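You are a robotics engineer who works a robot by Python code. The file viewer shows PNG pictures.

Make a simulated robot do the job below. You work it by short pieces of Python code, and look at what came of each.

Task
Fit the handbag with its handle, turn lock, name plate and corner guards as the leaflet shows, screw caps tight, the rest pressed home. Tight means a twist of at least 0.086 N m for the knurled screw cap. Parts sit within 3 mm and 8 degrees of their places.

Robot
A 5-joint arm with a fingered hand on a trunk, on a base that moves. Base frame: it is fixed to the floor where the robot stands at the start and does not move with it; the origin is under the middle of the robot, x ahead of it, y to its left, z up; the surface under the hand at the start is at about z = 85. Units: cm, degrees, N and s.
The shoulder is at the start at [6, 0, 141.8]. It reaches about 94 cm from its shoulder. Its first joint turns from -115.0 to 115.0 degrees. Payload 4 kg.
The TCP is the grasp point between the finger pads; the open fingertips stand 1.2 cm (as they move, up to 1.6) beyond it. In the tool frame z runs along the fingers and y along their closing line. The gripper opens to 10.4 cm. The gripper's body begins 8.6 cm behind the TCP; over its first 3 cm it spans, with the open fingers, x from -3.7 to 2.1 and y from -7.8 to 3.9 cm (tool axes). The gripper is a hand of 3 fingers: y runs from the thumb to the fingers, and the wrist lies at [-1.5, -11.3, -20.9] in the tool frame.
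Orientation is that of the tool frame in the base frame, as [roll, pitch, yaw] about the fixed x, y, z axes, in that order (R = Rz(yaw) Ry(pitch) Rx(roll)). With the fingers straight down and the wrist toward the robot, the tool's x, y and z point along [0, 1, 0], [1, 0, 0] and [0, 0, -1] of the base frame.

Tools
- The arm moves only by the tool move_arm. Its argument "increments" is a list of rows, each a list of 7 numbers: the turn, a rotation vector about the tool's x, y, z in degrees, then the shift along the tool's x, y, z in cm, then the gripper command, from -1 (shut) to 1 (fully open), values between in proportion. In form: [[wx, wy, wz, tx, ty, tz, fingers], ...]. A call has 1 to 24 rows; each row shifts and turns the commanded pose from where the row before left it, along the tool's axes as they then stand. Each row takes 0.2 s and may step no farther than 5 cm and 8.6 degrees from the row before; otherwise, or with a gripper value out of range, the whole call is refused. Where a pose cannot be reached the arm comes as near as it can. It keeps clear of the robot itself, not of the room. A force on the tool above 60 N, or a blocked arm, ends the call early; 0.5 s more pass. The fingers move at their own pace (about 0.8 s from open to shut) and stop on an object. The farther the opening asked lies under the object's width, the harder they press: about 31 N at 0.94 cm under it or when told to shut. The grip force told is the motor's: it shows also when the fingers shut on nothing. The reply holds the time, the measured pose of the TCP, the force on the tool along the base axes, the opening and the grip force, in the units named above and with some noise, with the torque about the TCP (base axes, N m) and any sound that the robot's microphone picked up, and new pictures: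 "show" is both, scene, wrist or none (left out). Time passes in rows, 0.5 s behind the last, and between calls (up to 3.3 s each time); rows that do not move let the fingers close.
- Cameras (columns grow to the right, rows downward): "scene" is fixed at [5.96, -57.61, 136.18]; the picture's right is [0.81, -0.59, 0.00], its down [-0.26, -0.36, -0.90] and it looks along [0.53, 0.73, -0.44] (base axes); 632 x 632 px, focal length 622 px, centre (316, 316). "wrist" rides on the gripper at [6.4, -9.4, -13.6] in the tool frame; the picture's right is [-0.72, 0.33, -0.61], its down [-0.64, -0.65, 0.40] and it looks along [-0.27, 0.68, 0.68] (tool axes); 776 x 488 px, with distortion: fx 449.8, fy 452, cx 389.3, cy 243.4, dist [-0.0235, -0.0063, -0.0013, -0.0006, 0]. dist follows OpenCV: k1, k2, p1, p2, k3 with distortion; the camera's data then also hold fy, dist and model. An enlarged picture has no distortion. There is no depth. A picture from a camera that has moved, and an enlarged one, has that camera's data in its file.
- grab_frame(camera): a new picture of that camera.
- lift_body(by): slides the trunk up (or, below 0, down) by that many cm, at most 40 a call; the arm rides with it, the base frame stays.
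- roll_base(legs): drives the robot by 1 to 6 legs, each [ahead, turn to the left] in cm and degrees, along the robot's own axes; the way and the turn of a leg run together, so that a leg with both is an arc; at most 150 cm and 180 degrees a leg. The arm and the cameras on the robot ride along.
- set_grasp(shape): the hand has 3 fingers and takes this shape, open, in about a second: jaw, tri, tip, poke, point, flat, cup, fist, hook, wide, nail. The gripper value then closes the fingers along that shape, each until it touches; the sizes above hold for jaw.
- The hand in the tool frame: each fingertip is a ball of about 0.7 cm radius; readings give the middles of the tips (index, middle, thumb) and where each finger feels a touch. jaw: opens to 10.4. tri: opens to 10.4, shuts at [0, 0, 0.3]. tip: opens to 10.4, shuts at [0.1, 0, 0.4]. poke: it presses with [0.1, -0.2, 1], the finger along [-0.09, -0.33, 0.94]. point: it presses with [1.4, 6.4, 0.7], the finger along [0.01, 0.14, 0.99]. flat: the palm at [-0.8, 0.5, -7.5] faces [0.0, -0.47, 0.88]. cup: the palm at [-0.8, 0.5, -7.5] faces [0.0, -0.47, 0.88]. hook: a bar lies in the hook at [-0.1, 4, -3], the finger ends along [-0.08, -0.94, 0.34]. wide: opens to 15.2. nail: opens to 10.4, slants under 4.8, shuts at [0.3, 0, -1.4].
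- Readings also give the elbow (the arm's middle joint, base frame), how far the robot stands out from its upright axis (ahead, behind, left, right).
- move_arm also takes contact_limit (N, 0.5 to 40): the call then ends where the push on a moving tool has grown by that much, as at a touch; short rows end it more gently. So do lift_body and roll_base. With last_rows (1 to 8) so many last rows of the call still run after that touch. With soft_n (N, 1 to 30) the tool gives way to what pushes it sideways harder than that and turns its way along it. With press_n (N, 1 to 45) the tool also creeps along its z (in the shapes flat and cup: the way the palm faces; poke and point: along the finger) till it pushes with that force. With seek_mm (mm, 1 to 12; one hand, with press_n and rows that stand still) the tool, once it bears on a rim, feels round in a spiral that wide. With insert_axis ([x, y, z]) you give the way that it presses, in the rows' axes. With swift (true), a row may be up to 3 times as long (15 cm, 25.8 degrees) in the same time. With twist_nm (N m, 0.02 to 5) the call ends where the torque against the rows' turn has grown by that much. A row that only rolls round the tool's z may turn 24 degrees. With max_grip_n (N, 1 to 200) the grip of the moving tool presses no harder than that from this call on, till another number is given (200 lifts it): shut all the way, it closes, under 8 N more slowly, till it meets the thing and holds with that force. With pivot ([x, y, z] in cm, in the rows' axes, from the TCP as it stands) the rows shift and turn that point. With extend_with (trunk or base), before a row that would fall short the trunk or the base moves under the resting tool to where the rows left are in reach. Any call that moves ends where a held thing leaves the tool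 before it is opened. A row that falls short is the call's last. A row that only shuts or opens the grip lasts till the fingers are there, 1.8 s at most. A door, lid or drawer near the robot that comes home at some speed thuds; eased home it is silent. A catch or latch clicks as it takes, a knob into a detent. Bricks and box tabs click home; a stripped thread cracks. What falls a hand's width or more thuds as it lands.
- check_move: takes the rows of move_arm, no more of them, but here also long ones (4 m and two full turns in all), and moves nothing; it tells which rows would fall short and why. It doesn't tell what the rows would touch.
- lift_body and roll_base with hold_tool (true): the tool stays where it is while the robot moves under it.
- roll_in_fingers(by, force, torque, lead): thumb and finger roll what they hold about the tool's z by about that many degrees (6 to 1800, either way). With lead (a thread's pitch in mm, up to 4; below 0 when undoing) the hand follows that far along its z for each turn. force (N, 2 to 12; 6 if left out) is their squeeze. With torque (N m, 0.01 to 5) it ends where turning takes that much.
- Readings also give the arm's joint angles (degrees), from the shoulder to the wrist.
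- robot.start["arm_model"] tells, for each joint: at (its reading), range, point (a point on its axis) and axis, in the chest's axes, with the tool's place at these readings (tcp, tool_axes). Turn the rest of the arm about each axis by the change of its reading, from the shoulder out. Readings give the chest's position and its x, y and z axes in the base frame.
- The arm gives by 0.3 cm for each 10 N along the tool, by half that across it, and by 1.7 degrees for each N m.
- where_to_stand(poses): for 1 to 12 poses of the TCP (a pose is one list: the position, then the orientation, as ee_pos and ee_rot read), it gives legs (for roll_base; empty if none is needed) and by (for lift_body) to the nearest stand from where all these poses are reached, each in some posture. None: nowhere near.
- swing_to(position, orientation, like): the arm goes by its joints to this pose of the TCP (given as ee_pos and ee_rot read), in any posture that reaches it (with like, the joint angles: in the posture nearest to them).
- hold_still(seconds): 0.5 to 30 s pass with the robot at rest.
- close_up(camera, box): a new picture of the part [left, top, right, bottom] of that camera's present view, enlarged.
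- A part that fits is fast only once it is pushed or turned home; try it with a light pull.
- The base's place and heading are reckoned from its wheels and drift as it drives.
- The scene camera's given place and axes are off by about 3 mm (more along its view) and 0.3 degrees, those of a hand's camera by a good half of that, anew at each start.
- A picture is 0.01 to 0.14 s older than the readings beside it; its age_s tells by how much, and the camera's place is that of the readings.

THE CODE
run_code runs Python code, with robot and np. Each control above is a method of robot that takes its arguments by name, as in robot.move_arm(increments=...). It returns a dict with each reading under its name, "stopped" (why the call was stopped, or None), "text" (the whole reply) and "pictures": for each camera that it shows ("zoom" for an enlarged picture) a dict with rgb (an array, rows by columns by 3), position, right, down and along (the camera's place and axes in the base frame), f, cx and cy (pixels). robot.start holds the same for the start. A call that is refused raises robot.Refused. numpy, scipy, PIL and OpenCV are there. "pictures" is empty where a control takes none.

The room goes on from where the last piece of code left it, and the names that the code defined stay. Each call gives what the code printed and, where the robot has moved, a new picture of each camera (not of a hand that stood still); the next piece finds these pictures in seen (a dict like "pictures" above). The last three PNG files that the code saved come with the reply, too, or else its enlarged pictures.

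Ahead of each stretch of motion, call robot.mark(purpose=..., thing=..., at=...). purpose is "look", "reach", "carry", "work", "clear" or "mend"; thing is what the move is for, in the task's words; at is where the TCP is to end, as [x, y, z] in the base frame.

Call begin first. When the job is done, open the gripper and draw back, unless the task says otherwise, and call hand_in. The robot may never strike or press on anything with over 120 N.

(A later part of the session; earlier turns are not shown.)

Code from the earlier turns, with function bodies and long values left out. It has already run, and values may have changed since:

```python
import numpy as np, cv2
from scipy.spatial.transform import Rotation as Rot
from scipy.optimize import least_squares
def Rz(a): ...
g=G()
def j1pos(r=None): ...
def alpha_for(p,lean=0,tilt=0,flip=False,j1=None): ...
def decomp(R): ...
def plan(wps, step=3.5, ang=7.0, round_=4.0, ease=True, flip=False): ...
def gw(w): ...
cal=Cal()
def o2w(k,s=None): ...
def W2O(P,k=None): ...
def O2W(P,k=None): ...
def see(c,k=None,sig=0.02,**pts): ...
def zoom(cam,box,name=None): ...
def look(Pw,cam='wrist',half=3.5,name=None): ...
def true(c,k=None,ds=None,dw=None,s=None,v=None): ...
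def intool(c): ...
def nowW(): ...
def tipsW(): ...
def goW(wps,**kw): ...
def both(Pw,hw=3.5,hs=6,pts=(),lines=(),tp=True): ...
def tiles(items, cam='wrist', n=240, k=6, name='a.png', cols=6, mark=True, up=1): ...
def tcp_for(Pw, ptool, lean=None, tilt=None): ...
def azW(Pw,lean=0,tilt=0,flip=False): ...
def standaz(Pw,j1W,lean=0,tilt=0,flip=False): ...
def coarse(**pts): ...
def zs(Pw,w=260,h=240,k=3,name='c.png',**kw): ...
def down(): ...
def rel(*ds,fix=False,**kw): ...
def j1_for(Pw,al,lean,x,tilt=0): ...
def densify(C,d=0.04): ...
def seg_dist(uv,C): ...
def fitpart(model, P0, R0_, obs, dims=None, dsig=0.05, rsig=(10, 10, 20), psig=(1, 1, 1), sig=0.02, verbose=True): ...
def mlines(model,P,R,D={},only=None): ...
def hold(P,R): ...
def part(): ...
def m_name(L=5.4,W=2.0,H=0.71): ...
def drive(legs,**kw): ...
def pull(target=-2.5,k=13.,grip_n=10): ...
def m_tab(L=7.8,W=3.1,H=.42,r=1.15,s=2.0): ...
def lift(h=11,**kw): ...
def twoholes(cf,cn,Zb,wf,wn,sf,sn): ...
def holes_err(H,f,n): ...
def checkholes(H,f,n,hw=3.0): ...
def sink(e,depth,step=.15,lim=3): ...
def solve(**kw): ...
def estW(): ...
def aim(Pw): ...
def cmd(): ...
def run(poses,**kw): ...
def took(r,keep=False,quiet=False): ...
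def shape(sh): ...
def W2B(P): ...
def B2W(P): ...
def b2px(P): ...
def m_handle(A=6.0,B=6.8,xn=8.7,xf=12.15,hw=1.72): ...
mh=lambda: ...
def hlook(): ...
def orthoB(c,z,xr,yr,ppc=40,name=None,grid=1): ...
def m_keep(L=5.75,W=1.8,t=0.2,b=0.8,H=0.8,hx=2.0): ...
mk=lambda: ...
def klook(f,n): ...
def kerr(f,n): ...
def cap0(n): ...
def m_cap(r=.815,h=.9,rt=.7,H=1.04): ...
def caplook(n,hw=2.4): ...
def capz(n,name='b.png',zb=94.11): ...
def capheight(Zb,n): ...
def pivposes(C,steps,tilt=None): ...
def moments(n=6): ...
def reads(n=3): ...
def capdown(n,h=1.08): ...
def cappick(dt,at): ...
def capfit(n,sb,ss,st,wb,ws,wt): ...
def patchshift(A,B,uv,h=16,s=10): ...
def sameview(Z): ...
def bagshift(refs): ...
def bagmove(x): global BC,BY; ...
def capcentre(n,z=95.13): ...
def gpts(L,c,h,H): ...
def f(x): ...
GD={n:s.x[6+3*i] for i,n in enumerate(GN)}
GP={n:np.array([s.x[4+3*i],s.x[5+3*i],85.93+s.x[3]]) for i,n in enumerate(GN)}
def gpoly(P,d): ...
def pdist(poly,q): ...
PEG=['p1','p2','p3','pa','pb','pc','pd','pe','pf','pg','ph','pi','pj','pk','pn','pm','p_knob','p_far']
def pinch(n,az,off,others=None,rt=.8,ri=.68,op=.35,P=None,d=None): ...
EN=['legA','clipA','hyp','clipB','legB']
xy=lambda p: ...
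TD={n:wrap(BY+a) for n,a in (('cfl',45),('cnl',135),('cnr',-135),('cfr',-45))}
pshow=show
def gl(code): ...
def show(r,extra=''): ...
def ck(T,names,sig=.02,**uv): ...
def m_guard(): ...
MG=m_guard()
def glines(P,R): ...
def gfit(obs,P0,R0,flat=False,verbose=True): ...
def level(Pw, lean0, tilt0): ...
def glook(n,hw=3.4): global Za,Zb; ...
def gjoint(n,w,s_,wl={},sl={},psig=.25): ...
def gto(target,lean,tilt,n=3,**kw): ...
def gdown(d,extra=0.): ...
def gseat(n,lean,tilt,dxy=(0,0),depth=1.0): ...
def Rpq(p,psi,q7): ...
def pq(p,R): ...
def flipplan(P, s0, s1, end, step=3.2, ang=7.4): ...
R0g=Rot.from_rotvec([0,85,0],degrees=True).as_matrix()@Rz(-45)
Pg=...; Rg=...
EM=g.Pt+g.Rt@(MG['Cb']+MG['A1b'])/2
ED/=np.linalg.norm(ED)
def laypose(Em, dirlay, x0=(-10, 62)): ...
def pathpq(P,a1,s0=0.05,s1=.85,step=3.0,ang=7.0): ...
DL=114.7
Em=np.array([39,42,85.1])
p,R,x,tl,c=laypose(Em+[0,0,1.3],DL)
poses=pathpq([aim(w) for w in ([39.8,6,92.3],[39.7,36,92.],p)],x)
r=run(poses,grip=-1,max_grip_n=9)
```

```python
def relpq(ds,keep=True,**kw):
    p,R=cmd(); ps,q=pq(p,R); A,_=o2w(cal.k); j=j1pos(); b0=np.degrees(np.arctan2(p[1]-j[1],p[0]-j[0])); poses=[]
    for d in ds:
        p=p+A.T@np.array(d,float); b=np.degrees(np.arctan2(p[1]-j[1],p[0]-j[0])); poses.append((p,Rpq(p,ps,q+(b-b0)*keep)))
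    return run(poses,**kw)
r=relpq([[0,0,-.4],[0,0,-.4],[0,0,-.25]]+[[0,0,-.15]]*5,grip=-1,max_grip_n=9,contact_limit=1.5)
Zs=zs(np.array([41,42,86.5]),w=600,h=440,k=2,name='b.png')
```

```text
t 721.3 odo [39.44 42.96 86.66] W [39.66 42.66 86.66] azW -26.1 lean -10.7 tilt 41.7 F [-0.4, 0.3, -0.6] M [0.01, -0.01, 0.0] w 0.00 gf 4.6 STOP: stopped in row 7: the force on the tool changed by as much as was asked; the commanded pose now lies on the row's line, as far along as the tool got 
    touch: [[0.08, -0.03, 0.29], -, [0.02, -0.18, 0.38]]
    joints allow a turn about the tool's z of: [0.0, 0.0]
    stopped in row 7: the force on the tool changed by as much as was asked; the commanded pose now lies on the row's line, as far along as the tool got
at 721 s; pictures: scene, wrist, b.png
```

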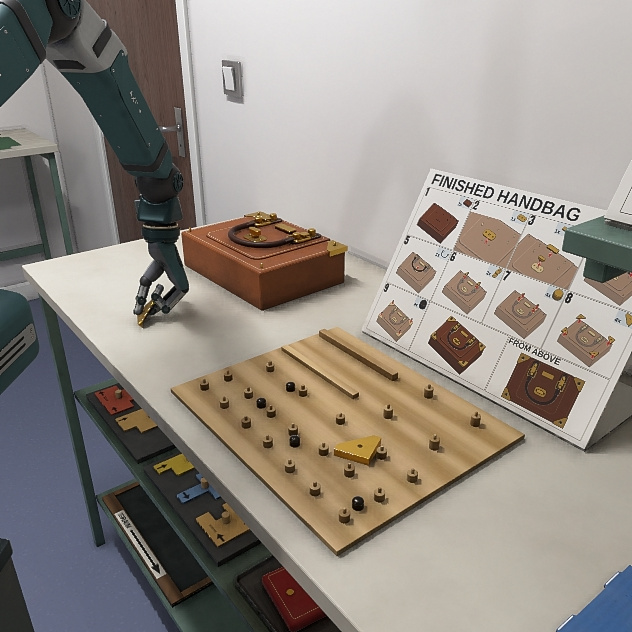

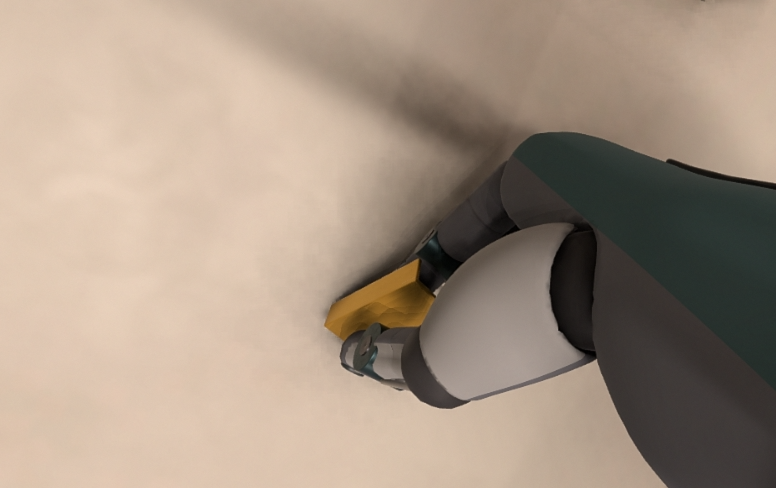

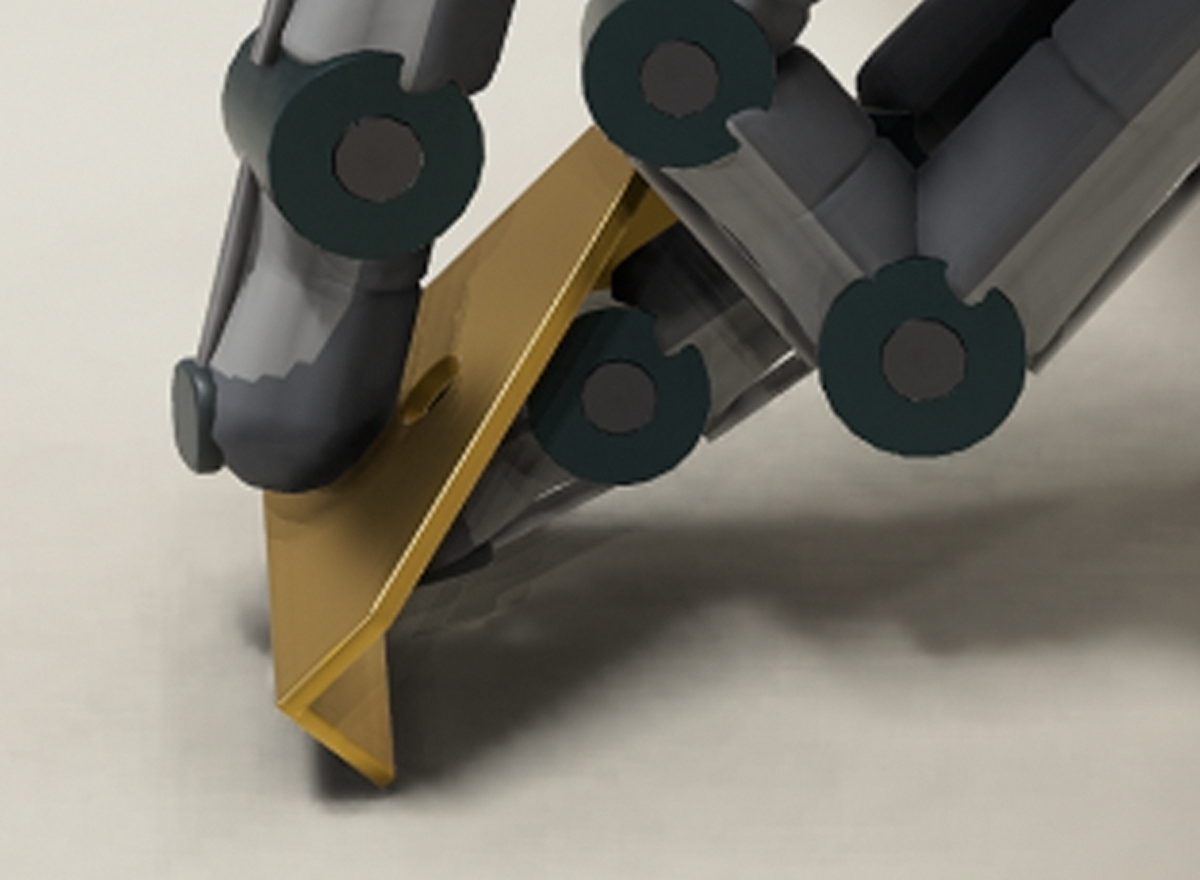

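```python
ur=np.array([np.cos(np.radians(-21)),np.sin(np.radians(-21)),0])
ds=[[0,0,-.05],ur*.1+[0,0,.2],ur*.25+[0,0,.25],ur*.5+[0,0,.15],ur*.7,ur*.7]
r=relpq(ds,grip=[gw(.5),gw(1.0),gw(1.5),gw(2.0),gw(2.0),gw(2.0)])
Zs=zs(np.array([42,42,86.5]),w=600,h=440,k=2,name='b.png')
```

```text
t 723.0 odo [41.55 42.15 87.33] W [41.77 41.85 87.33] azW -25.8 lean -10.7 tilt 42.1 F [0.0, -0.2, -0.6] M [0.02, -0.01, -0.02] w 2.16 gf 0.0  
    joints allow a turn about the tool's z of: [0.0, 0.0]
at 723 s; pictures: scene, wrist, b.png
```

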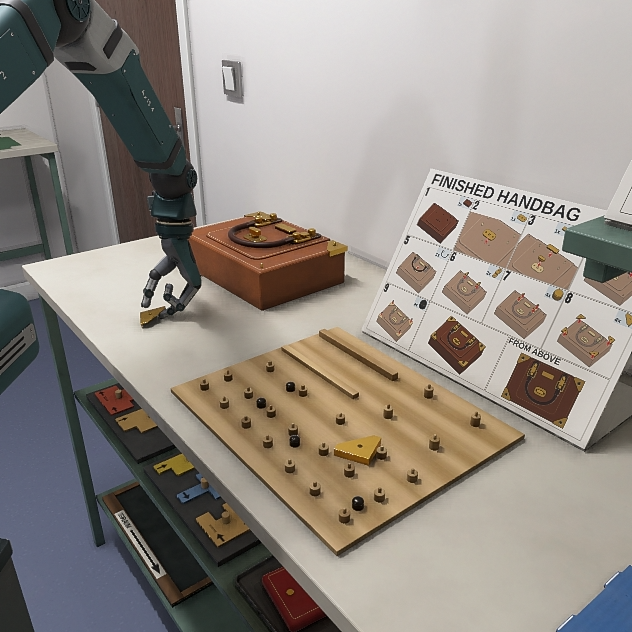

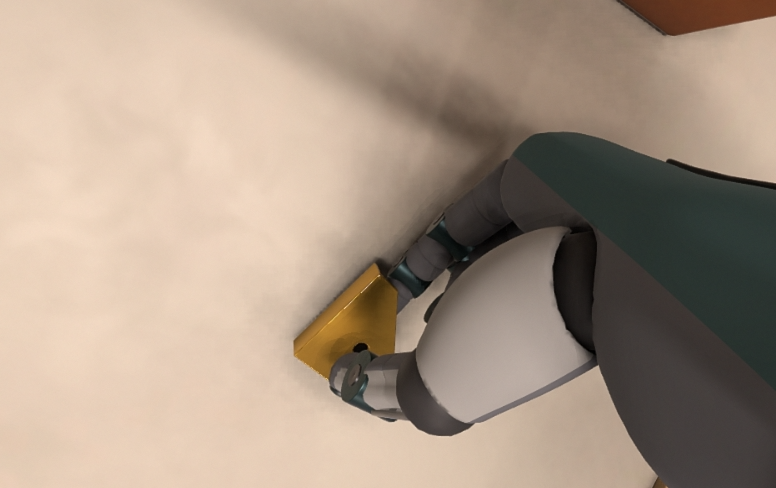

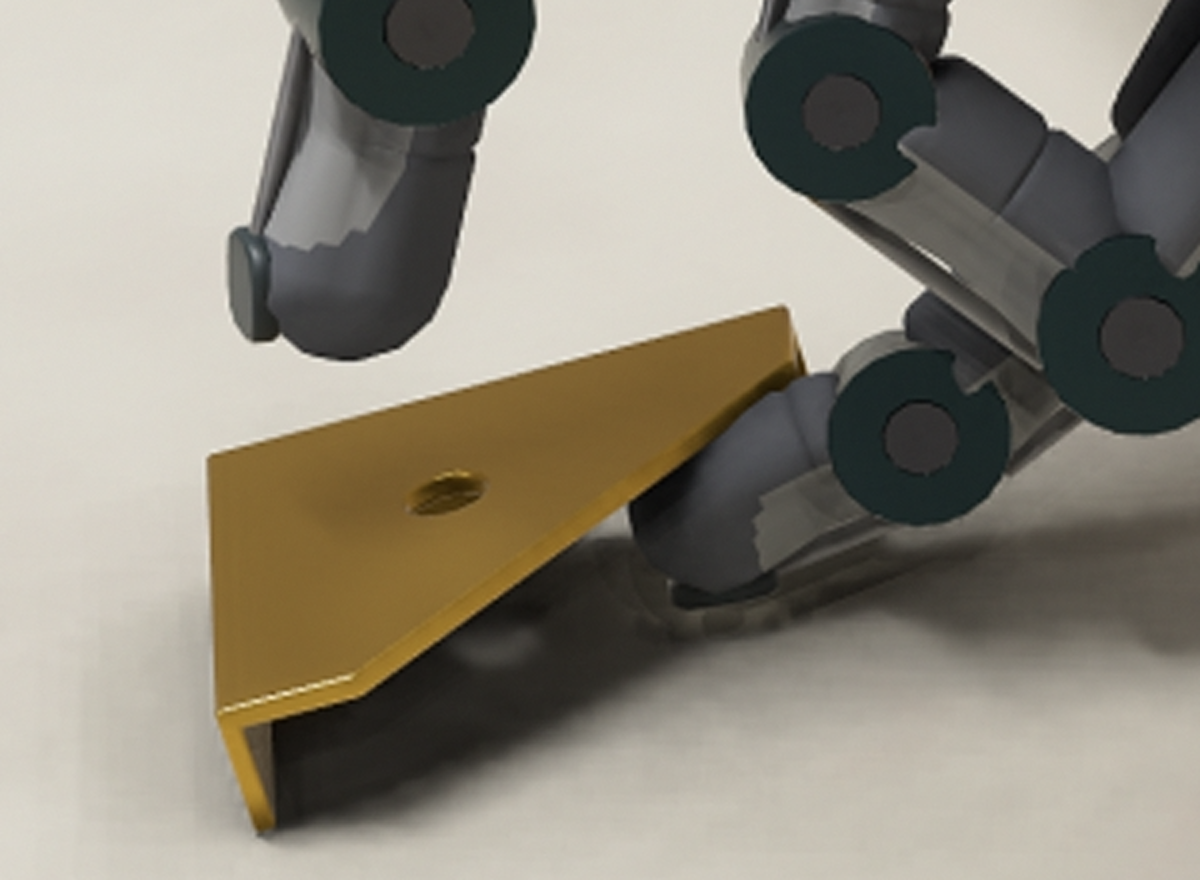

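```python
import inspect
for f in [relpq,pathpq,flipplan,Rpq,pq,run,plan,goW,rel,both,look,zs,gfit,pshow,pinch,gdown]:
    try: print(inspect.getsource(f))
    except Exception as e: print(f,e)
print(nowW(), g.lean,g.tilt,g.flip)
```

```text
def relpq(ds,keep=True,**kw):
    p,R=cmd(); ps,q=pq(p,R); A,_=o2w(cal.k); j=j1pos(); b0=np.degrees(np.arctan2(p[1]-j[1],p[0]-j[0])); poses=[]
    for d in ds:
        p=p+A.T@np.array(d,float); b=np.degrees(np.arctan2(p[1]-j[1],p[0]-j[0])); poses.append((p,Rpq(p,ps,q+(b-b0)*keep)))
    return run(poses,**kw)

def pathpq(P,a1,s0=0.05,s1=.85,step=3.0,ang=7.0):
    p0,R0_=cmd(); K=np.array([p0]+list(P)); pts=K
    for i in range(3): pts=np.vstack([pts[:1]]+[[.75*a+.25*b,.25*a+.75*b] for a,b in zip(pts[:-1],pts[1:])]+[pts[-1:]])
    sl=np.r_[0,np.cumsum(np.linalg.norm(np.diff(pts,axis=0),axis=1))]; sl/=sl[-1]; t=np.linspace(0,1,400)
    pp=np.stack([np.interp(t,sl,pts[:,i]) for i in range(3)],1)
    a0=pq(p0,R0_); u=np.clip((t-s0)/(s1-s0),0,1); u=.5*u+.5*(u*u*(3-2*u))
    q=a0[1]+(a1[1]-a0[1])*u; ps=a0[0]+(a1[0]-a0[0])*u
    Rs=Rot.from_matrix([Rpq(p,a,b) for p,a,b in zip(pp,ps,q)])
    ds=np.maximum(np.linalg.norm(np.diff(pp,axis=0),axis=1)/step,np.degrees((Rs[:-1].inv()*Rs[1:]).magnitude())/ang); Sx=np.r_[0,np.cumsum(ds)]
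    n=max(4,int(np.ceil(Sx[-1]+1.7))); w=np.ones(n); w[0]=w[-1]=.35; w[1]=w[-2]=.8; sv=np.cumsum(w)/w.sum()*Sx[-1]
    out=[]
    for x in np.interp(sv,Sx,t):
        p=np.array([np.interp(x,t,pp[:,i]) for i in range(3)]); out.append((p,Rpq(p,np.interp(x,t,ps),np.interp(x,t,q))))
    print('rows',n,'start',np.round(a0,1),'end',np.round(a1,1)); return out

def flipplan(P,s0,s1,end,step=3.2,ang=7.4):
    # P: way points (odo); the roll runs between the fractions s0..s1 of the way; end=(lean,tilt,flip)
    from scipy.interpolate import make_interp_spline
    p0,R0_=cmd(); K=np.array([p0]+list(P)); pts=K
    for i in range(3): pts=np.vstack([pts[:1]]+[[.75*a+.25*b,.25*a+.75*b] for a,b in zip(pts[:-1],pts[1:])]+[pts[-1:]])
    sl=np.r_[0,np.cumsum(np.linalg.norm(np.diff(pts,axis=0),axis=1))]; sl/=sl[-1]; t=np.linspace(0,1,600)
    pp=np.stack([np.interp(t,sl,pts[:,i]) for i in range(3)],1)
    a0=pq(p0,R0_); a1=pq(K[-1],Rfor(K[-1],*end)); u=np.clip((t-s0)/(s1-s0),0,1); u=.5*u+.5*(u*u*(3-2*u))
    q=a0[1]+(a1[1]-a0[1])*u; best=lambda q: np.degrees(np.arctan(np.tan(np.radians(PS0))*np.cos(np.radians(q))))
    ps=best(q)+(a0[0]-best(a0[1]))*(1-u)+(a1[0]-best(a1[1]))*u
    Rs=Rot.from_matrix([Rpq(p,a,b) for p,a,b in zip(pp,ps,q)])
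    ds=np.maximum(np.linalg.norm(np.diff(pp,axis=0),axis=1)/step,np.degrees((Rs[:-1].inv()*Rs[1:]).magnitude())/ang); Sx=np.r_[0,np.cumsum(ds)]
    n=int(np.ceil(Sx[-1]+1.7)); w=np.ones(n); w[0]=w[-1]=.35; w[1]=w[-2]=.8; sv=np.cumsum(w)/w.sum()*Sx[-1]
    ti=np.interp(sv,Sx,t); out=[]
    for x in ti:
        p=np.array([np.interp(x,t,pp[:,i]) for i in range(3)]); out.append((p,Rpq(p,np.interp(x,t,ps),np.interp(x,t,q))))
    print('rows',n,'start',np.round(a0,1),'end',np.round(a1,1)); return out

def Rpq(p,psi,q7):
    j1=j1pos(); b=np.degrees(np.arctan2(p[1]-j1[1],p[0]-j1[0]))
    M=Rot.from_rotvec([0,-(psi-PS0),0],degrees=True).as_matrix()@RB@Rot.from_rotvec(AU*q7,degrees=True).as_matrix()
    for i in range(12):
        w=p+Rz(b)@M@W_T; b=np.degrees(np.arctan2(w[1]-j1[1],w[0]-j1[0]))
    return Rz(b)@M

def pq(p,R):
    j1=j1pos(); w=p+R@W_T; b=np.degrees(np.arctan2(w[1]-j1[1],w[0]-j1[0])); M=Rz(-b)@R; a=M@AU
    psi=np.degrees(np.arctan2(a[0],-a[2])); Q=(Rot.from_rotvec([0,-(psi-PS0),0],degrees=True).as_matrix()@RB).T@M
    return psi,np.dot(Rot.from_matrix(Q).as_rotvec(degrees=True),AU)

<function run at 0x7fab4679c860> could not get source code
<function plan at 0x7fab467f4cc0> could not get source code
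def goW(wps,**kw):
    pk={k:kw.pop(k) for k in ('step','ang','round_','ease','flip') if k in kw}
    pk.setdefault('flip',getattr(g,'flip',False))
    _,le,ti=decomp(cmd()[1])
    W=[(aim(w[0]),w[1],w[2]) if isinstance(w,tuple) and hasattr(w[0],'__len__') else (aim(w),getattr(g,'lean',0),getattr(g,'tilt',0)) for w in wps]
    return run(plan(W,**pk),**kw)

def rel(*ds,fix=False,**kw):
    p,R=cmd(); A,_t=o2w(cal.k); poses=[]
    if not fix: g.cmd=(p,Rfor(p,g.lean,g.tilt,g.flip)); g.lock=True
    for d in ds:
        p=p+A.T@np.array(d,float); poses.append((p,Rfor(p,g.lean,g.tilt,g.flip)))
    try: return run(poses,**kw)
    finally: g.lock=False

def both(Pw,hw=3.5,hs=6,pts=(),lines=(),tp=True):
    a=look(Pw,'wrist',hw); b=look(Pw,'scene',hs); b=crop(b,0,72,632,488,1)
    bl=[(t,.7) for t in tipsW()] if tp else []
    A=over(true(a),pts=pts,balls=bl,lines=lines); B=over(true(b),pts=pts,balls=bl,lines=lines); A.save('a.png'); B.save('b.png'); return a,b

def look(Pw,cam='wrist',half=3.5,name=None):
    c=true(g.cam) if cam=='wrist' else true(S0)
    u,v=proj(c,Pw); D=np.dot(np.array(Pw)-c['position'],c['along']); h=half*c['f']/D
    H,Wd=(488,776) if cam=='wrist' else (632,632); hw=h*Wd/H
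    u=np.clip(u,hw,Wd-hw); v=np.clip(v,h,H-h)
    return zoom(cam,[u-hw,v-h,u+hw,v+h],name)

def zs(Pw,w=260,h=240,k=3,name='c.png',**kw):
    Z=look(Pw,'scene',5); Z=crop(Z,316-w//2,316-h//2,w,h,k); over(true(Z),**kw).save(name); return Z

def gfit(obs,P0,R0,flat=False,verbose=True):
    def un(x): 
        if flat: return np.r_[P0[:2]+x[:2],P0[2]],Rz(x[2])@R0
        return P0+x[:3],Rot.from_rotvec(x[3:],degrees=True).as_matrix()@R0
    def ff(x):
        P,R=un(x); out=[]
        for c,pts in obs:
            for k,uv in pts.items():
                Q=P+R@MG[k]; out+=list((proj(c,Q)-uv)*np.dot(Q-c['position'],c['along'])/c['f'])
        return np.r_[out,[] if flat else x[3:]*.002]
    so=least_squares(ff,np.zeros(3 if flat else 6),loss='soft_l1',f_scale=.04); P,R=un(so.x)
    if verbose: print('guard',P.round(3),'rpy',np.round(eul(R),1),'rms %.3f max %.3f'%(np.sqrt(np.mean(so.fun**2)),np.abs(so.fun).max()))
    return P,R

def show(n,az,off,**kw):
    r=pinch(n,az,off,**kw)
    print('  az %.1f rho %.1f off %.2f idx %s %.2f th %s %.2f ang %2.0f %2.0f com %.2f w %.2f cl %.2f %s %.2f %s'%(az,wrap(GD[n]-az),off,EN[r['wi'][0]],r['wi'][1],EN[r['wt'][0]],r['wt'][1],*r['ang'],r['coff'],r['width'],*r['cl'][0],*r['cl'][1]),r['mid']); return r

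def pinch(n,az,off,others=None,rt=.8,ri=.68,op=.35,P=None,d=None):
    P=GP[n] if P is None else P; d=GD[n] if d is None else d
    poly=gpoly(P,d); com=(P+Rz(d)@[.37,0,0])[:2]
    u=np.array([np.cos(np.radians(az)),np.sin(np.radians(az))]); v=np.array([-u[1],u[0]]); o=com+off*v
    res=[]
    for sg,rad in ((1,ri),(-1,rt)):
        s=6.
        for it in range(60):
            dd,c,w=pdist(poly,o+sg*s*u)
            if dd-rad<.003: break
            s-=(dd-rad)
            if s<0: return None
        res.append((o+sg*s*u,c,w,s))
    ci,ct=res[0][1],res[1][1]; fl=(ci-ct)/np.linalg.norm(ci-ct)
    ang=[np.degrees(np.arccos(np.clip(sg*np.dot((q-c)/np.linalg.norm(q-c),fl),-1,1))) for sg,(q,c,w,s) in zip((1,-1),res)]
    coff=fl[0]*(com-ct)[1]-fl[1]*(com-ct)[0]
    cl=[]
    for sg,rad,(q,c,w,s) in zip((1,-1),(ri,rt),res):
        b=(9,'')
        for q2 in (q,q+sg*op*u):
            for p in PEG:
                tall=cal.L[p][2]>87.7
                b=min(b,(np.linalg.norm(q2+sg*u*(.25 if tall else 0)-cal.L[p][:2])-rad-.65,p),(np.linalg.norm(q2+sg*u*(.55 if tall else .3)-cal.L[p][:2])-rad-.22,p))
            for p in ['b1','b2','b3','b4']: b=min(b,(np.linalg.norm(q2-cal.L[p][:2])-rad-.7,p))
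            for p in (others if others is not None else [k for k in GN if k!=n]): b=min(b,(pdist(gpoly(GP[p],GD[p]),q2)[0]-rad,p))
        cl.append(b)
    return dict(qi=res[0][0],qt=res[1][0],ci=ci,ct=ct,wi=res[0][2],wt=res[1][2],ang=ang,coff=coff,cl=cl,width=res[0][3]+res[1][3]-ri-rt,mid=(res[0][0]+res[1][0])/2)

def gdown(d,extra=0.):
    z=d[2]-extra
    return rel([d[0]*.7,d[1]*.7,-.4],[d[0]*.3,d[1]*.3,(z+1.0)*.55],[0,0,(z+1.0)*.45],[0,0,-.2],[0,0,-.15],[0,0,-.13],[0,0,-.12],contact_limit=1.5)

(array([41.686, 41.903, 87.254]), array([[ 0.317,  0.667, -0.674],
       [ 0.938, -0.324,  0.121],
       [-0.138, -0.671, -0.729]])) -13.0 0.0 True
at 723 s; pictures: none, as the robot has not moved
```

```python
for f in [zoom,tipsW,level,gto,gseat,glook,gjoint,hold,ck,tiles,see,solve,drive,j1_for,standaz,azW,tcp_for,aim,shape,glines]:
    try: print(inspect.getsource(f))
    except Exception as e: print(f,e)
print(MG)
print(np.round(tipsW(),2))
a,b=both([40,42,85.8],hw=4,hs=6)
```

```text
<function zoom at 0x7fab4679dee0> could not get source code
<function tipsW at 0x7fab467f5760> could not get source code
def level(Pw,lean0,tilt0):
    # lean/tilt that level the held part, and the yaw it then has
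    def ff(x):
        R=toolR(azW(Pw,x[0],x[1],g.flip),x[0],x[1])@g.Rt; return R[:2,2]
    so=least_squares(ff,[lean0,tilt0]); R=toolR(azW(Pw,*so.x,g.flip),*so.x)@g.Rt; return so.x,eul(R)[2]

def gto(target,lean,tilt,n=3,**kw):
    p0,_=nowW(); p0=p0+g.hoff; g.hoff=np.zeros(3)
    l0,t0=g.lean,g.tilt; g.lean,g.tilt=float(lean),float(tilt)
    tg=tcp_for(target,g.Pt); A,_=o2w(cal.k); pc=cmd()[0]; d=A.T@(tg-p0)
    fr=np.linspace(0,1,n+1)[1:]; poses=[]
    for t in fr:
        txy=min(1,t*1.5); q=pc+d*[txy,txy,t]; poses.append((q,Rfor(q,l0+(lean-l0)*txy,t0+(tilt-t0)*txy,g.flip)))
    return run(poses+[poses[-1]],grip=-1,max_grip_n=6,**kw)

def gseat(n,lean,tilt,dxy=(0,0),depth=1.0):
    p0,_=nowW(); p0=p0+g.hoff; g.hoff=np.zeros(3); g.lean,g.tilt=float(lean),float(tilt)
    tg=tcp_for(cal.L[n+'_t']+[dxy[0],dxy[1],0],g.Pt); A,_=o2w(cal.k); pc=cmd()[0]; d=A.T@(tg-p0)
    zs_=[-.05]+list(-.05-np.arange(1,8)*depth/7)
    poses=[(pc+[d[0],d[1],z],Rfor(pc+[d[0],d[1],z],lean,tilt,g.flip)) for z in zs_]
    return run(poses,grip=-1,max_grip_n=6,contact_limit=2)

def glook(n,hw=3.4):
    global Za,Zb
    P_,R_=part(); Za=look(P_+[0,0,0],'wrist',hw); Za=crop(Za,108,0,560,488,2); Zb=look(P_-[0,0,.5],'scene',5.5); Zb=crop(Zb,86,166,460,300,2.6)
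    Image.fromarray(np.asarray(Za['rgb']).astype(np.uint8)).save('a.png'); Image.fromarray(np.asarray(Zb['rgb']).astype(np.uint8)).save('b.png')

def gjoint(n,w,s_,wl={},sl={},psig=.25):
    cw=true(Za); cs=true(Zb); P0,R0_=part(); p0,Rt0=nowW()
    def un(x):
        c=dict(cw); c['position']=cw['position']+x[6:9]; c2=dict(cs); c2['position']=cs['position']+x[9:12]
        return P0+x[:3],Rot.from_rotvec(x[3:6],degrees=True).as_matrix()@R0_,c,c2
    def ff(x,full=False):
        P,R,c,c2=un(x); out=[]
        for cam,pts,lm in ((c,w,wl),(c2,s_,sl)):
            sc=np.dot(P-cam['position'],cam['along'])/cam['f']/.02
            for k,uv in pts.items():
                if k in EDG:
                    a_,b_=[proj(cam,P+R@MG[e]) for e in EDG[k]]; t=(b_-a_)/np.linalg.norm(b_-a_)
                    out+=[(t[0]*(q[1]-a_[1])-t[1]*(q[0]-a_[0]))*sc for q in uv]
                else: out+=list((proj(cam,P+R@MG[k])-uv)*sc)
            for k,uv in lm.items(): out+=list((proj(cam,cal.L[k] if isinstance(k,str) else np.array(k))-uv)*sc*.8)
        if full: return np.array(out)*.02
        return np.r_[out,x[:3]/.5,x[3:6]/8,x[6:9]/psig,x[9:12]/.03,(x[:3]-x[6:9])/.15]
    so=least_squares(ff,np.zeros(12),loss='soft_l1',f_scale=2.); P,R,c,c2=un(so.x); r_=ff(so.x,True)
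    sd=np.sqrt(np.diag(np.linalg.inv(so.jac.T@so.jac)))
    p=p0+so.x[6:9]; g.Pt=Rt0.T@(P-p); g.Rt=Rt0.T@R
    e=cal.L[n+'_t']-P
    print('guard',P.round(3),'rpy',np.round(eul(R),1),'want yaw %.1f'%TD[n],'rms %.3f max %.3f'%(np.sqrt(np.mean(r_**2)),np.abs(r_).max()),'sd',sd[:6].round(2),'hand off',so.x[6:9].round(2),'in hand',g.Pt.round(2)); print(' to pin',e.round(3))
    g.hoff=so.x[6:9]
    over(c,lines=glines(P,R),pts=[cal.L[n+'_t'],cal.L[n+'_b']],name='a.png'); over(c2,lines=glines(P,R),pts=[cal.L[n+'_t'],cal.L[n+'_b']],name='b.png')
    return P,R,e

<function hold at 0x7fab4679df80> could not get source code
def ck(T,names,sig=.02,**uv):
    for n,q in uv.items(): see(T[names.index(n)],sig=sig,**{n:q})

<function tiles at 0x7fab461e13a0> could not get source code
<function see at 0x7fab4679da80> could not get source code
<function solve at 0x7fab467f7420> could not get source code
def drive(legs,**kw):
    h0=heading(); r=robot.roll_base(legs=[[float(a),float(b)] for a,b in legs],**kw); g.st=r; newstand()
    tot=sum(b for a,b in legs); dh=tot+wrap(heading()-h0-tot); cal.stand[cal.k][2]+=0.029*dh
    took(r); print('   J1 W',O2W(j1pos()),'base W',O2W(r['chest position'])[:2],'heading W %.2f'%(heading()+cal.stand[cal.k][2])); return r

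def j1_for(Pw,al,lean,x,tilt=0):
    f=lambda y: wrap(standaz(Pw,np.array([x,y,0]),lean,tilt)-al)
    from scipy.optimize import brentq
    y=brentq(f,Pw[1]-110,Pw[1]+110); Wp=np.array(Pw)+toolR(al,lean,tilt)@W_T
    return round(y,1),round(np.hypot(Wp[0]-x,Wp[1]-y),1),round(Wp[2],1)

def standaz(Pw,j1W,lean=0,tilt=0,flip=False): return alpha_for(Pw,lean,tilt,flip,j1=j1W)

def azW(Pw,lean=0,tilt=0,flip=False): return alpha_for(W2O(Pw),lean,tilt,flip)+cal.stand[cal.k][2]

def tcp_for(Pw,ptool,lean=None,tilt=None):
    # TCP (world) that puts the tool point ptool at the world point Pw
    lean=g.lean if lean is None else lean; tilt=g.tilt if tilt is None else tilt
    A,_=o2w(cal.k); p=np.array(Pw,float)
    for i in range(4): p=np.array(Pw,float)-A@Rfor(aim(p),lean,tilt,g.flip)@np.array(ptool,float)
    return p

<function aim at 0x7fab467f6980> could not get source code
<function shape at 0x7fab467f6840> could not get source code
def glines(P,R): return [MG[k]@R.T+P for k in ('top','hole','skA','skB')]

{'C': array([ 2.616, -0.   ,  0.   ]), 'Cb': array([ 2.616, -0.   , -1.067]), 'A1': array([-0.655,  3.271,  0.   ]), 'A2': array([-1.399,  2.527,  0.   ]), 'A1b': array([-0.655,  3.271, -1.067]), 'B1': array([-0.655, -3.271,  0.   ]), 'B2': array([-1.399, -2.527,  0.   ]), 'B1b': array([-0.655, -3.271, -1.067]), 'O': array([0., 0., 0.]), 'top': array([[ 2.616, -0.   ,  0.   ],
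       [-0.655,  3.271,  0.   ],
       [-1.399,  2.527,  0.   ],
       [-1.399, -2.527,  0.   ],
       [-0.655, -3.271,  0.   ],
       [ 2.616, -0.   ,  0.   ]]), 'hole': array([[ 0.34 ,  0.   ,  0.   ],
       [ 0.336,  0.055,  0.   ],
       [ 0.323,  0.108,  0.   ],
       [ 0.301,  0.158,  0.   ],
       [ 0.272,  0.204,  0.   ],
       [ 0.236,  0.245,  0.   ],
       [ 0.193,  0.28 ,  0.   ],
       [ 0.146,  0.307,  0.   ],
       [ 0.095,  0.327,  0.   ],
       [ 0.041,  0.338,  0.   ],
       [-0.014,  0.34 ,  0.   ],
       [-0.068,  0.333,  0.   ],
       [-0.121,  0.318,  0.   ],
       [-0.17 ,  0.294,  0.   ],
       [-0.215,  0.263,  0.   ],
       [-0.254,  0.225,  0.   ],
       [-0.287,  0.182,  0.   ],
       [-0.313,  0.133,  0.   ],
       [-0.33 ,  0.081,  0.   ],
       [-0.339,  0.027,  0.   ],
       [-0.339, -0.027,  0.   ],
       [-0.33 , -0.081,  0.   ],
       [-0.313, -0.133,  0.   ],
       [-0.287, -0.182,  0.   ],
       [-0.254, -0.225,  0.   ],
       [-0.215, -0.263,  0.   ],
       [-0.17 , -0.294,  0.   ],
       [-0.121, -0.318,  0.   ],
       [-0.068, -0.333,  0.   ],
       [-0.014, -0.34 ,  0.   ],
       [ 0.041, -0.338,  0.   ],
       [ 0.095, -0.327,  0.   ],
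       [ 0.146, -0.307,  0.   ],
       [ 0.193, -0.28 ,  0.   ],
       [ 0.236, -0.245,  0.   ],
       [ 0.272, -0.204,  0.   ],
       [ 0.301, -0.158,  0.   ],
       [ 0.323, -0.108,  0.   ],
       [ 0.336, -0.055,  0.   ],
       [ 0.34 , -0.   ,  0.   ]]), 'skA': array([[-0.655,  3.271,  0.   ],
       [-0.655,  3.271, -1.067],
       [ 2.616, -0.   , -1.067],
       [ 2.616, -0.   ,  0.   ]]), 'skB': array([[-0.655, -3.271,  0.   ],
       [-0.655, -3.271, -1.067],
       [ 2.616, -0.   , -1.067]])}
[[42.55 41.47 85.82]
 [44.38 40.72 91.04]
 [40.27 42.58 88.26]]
at 723 s; pictures: a.png, b.png
```

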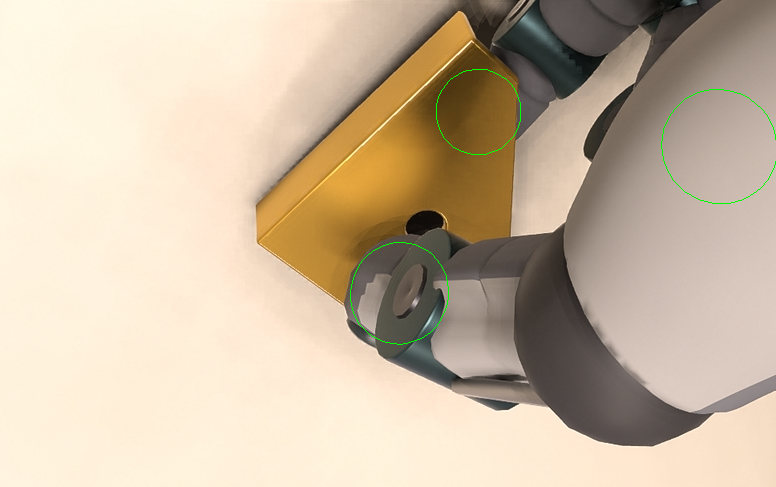

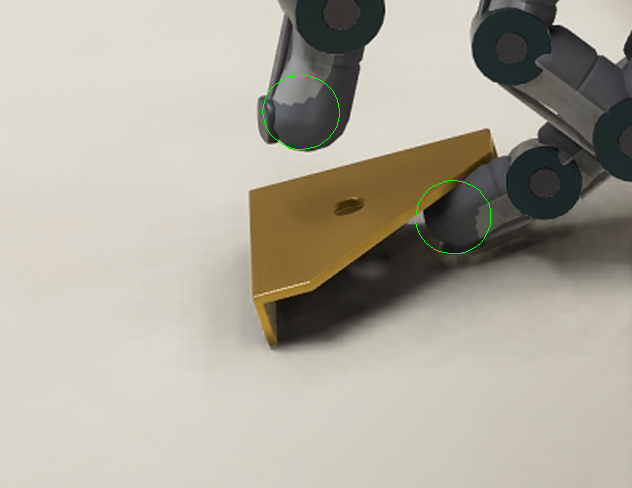

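```python
u2=np.array([np.cos(np.radians(-35)),np.sin(np.radians(-35)),0])
robot.mark(purpose='mend',thing='corner guard',at=[float(v) for v in W2O(nowW()[0]+u2*2.0)])
r=relpq([u2*.4,u2*.5,u2*.5,u2*.4,u2*.2],grip=gw(2))
a,b=both([40.5,42,85.8],hw=4.5,hs=6)
```

```text
t 724.4 odo [43.19 41.01 87.15] W [43.42 40.71 87.15] azW -25.7 lean -10.3 tilt 42.4 F [-1.1, 0.6, -0.9] M [0.01, -0.03, 0.0] w 2.16 gf 0.0  
    joints allow a turn about the tool's z of: [0.0, 0.0]
at 724 s; pictures: scene, wrist, a.png, b.png
```

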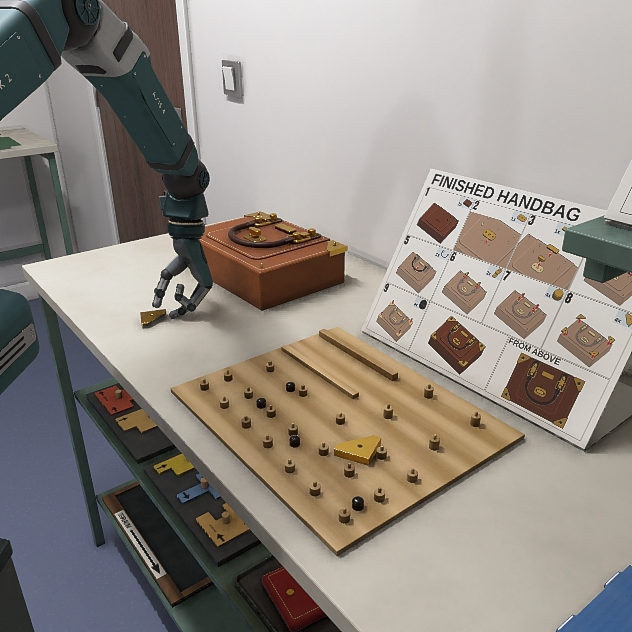

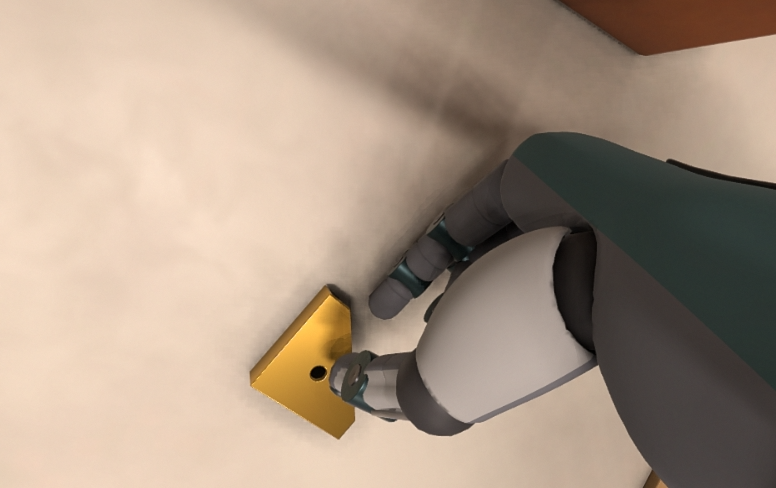

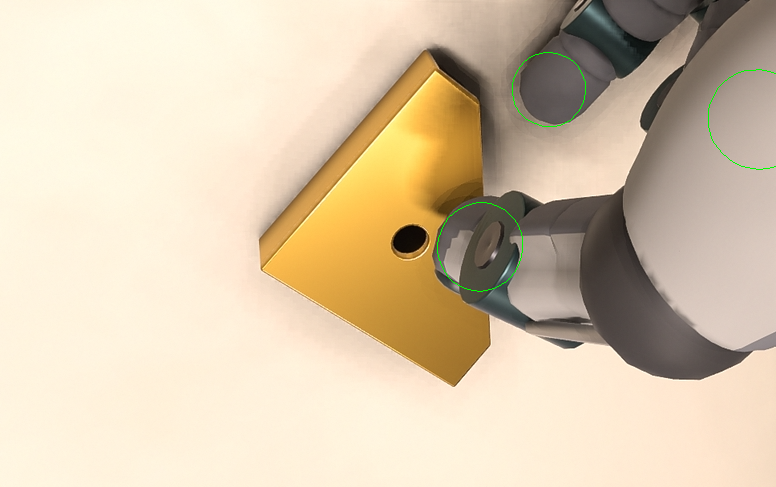

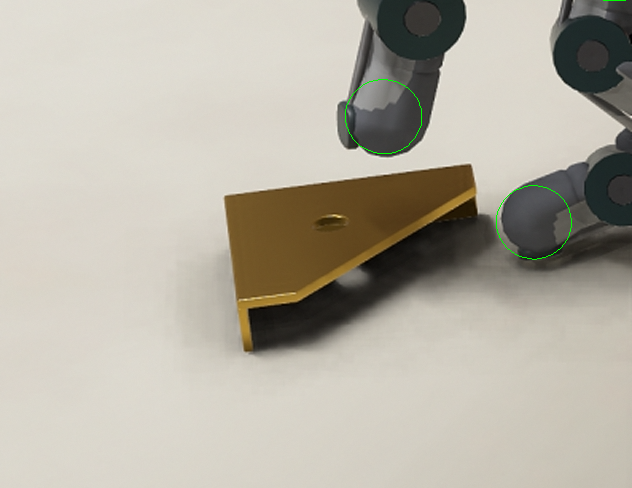

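```python
sp=dict(C=(225,196),A1=(239,299),A2=(297,292),B1=(471,165),B2=(476,186),O=(331,221),A1b=(245,351))
wp=dict(C=(262,270),Cb=(259,239),B1=(436,68),B2=(478,100),B1b=(428,49),A1=(454,386),A2=(490,345),O=(410,242))
P0=np.array([40.5,42.5,86.17]); R0=Rz(114)
Ps,Rs_=gfit([(true(b),sp)],P0,R0,flat=True)
Pw,Rw_=gfit([(true(a),wp)],P0,R0,flat=True)
Pj,Rj=gfit([(true(b),sp),(true(a),wp)],P0,R0)
print(GP,GD,TD)
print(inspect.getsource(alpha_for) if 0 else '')
print(g.st['text'])
print([ (k,type(v)) for k,v in vars(cal).items()])
```

```text
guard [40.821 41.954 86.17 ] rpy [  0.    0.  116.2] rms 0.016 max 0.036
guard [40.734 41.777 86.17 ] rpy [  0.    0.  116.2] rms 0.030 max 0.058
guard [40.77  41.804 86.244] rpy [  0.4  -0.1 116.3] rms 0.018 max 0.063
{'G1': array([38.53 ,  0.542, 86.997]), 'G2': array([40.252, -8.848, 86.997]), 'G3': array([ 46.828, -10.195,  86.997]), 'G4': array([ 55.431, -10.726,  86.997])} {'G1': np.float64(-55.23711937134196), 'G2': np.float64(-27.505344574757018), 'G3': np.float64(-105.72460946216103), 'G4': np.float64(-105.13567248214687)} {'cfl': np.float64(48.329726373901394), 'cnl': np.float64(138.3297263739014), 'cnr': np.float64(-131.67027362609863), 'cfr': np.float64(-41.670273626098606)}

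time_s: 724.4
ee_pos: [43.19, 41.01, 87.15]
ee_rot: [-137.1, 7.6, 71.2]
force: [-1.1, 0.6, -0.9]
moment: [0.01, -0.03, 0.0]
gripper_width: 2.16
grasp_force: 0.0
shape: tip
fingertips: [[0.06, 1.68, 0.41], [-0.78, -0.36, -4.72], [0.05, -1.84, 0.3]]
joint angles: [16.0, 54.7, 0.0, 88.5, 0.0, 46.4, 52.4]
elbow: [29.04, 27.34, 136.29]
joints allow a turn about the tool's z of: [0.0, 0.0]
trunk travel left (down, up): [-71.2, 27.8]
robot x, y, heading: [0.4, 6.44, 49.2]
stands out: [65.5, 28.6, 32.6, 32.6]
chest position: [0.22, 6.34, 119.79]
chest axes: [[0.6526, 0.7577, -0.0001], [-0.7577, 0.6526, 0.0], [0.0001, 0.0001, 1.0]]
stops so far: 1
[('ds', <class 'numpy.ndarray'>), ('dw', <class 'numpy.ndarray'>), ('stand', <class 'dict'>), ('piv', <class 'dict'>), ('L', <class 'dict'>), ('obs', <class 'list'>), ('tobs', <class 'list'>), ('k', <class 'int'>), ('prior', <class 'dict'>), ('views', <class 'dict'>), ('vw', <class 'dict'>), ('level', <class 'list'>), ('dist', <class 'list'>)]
at 724 s; pictures: none, as the robot has not moved
```

```python
GP['G1']=Ps.copy(); GD['G1']=116.2
print(cal.obs[0], len(cal.obs))
print([ (o[0] if isinstance(o,(list,tuple)) else o) for o in cal.obs[-2:]])
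print(PEG)
for p in PEG+['b1','b2','b3','b4']: 
    if np.linalg.norm(cal.L[p][:2]-GP['G3'][:2])<8: print(p,cal.L[p].round(2))
for az in (10,12,14,16,18,20,22,25):
    for off in (-.6,-.4,-.2,0,.2,.4,.6):
        r=pinch('G3',az,off,op=.3)
        if r and EN[r['wi'][0]].startswith('clip') and max(r['ang'])<25: pshow('G3',az,off,op=.3)
```

```text
({'position': array([  5.96, -57.61, 136.18]), 'right': array([ 0.809, -0.588,  0.   ]), 'down': array([-0.261, -0.359, -0.896]), 'along': array([ 0.526,  0.725, -0.444]), 'f': 11120.400000000001, 'cx': 2282.1000000000004, 'cy': -822.5999999999999, 'age_s': 0.055, 'k': 0}, 'tabA_n', (292, 300), 0.02) 323
[{'position': array([ 46.66,  -8.87, 101.03]), 'right': array([-0.325,  0.555,  0.766]), 'down': array([ 0.653,  0.718, -0.243]), 'along': array([-0.684,  0.421, -0.595]), 'f': 1773.2, 'cx': 858.4000000000001, 'cy': 562.2, 'age_s': 0.048, 'k': 18}, {'position': array([ 46.66,  -8.87, 101.03]), 'right': array([-0.325,  0.555,  0.766]), 'down': array([ 0.653,  0.718, -0.243]), 'along': array([-0.684,  0.421, -0.595]), 'f': 1704.5, 'cx': 1573.6, 'cy': 1041.9, 'age_s': 0.048, 'k': 18}]
['p1', 'p2', 'p3', 'pa', 'pb', 'pc', 'pd', 'pe', 'pf', 'pg', 'ph', 'pi', 'pj', 'pk', 'pn', 'pm', 'p_knob', 'p_far']
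p3 [48.89 -3.61 87.34]
pd [43.27 -7.44 87.4 ]
pg [ 43.33 -12.47  87.5 ]
ph [ 48.74 -12.2   87.4 ]
pi [ 48.89 -17.59  87.4 ]
  az 10.0 rho -115.7 off -0.20 idx clipA 0.07 th legB 0.52 ang 25 25 com 0.10 w 4.99 cl 1.58 ph -0.02 pg [ 47.526 -10.614]
  az 10.0 rho -115.7 off 0.00 idx clipA 0.27 th legB 0.48 ang 25 25 com -0.09 w 4.99 cl 1.65 ph 0.10 pg [ 47.422 -10.429]
  az 10.0 rho -115.7 off 0.20 idx clipA 0.47 th legB 0.43 ang 25 25 com -0.29 w 4.99 cl 1.74 ph 0.24 pg [ 47.318 -10.244]
  az 10.0 rho -115.7 off 0.40 idx clipA 0.68 th legB 0.38 ang 25 25 com -0.48 w 4.99 cl 1.84 ph 0.39 pg [ 47.214 -10.06 ]
  az 10.0 rho -115.7 off 0.60 idx clipA 0.88 th legB 0.34 ang 25 25 com -0.67 w 4.99 cl 1.95 ph 0.55 pg [47.111 -9.875]
  az 12.0 rho -117.7 off -0.40 idx clipA 0.01 th legB 0.59 ang 22 22 com 0.30 w 4.92 cl 1.56 ph -0.15 pg [ 47.614 -10.772]
  az 12.0 rho -117.7 off -0.20 idx clipA 0.21 th legB 0.54 ang 22 22 com 0.11 w 4.92 cl 1.63 ph -0.07 pg [ 47.513 -10.589]
  az 12.0 rho -117.7 off 0.00 idx clipA 0.41 th legB 0.50 ang 22 22 com -0.08 w 4.91 cl 1.71 ph 0.04 pg [ 47.409 -10.407]
  az 12.0 rho -117.7 off 0.20 idx clipA 0.61 th legB 0.45 ang 22 22 com -0.28 w 4.91 cl 1.80 ph 0.17 pg [ 47.307 -10.224]
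  az 12.0 rho -117.7 off 0.40 idx clipA 0.81 th legB 0.41 ang 22 22 com -0.47 w 4.91 cl 1.91 ph 0.31 pg [ 47.204 -10.041]
  az 12.0 rho -117.7 off 0.60 idx clipA 1.00 th legB 0.36 ang 23 22 com -0.66 w 4.91 cl 2.02 ph 0.47 pg [47.102 -9.859]
  az 14.0 rho -119.7 off -0.40 idx clipA 0.15 th legB 0.61 ang 20 20 com 0.32 w 4.85 cl 1.61 ph -0.18 pg [ 47.6   -10.746]
  az 14.0 rho -119.7 off -0.20 idx clipA 0.35 th legB 0.56 ang 20 20 com 0.12 w 4.85 cl 1.69 ph -0.11 pg [ 47.499 -10.565]
  az 14.0 rho -119.7 off 0.00 idx clipA 0.54 th legB 0.52 ang 20 20 com -0.07 w 4.85 cl 1.77 ph -0.02 pg [ 47.398 -10.385]
  az 14.0 rho -119.7 off 0.20 idx clipA 0.74 th legB 0.47 ang 20 20 com -0.27 w 4.85 cl 1.87 ph 0.10 pg [ 47.297 -10.204]
  az 14.0 rho -119.7 off 0.40 idx clipA 0.94 th legB 0.43 ang 20 20 com -0.46 w 4.85 cl 1.98 ph 0.23 pg [ 47.195 -10.023]
  az 16.0 rho -121.7 off -0.60 idx clipA 0.09 th legB 0.67 ang 17 17 com 0.52 w 4.80 cl 1.59 ph -0.23 pg [ 47.685 -10.901]
  az 16.0 rho -121.7 off -0.40 idx clipA 0.28 th legB 0.62 ang 17 17 com 0.33 w 4.80 cl 1.66 ph -0.21 pg [ 47.585 -10.722]
  az 16.0 rho -121.7 off -0.20 idx clipA 0.48 th legB 0.58 ang 17 17 com 0.13 w 4.80 cl 1.74 ph -0.15 pg [ 47.485 -10.543]
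  az 16.0 rho -121.7 off 0.00 idx clipA 0.68 th legB 0.53 ang 17 17 com -0.07 w 4.80 cl 1.84 ph -0.07 pg [ 47.384 -10.363]
  az 16.0 rho -121.7 off 0.20 idx clipA 0.87 th legB 0.49 ang 17 17 com -0.26 w 4.80 cl 1.94 ph 0.04 pg [ 47.284 -10.184]
  az 16.0 rho -121.7 off 0.40 idx clipA 1.00 th legB 0.45 ang 24 18 com -0.43 w 4.79 cl 2.05 ph 0.16 pg [ 47.181 -10.006]
  az 18.0 rho -123.7 off -0.60 idx clipA 0.22 th legB 0.69 ang 15 15 com 0.54 w 4.75 cl 1.63 ph -0.23 pg [ 47.672 -10.876]
  az 18.0 rho -123.7 off -0.40 idx clipA 0.42 th legB 0.64 ang 15 15 com 0.34 w 4.75 cl 1.71 ph -0.22 pg [ 47.572 -10.698]
  az 18.0 rho -123.7 off -0.20 idx clipA 0.61 th legB 0.60 ang 15 15 com 0.14 w 4.75 cl 1.80 ph -0.18 pg [ 47.472 -10.52 ]
  az 18.0 rho -123.7 off 0.00 idx clipA 0.80 th legB 0.55 ang 15 15 com -0.06 w 4.75 cl 1.91 ph -0.11 pg [ 47.373 -10.342]
  az 18.0 rho -123.7 off 0.20 idx clipA 1.00 th legB 0.51 ang 15 15 com -0.25 w 4.75 cl 2.02 ph -0.02 pg [ 47.273 -10.164]
  az 20.0 rho -125.7 off -0.60 idx clipA 0.35 th legB 0.70 ang 12 12 com 0.55 w 4.71 cl 1.69 ph -0.22 pg [ 47.658 -10.852]
  az 20.0 rho -125.7 off -0.40 idx clipA 0.55 th legB 0.66 ang 12 12 com 0.35 w 4.71 cl 1.77 ph -0.23 pg [ 47.559 -10.675]
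  az 20.0 rho -125.7 off -0.20 idx clipA 0.74 th legB 0.62 ang 12 12 com 0.15 w 4.71 cl 1.87 ph -0.21 pg [ 47.46  -10.498]
  az 20.0 rho -125.7 off 0.00 idx clipA 0.93 th legB 0.57 ang 12 12 com -0.05 w 4.71 cl 1.98 ph -0.15 pg [ 47.361 -10.321]
  az 20.0 rho -125.7 off 0.20 idx clipA 1.00 th legB 0.53 ang 25 14 com -0.20 w 4.70 cl 2.08 ph -0.07 pg [ 47.257 -10.146]
  az 22.0 rho -127.7 off -0.60 idx clipA 0.48 th legB 0.72 ang 10 10 com 0.56 w 4.68 cl 1.74 ph -0.20 pg [ 47.645 -10.828]
  az 22.0 rho -127.7 off -0.40 idx clipA 0.67 th legB 0.68 ang 10 10 com 0.36 w 4.68 cl 1.84 ph -0.23 pg [ 47.547 -10.652]
  az 22.0 rho -127.7 off -0.20 idx clipA 0.87 th legB 0.63 ang 10 10 com 0.16 w 4.68 cl 1.94 ph -0.22 pg [ 47.448 -10.476]
  az 22.0 rho -127.7 off 0.00 idx clipA 1.00 th legB 0.59 ang 15 10 com -0.02 w 4.67 cl 2.05 ph -0.18 pg [ 47.348 -10.301]
  az 25.0 rho -130.7 off -0.60 idx clipA 0.67 th legB 0.75 ang  6  6 com 0.58 w 4.64 cl 1.84 ph -0.17 pg [ 47.627 -10.795]
  az 25.0 rho -130.7 off -0.40 idx clipA 0.86 th legB 0.70 ang  6  6 com 0.38 w 4.64 cl 1.94 ph -0.22 pg [ 47.529 -10.62 ]
  az 25.0 rho -130.7 off -0.20 idx clipA 1.00 th legB 0.66 ang 11  6 com 0.20 w 4.64 cl 2.05 ph -0.23 pg [ 47.429 -10.445]
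at 724 s; pictures: none, as the robot has not moved
```

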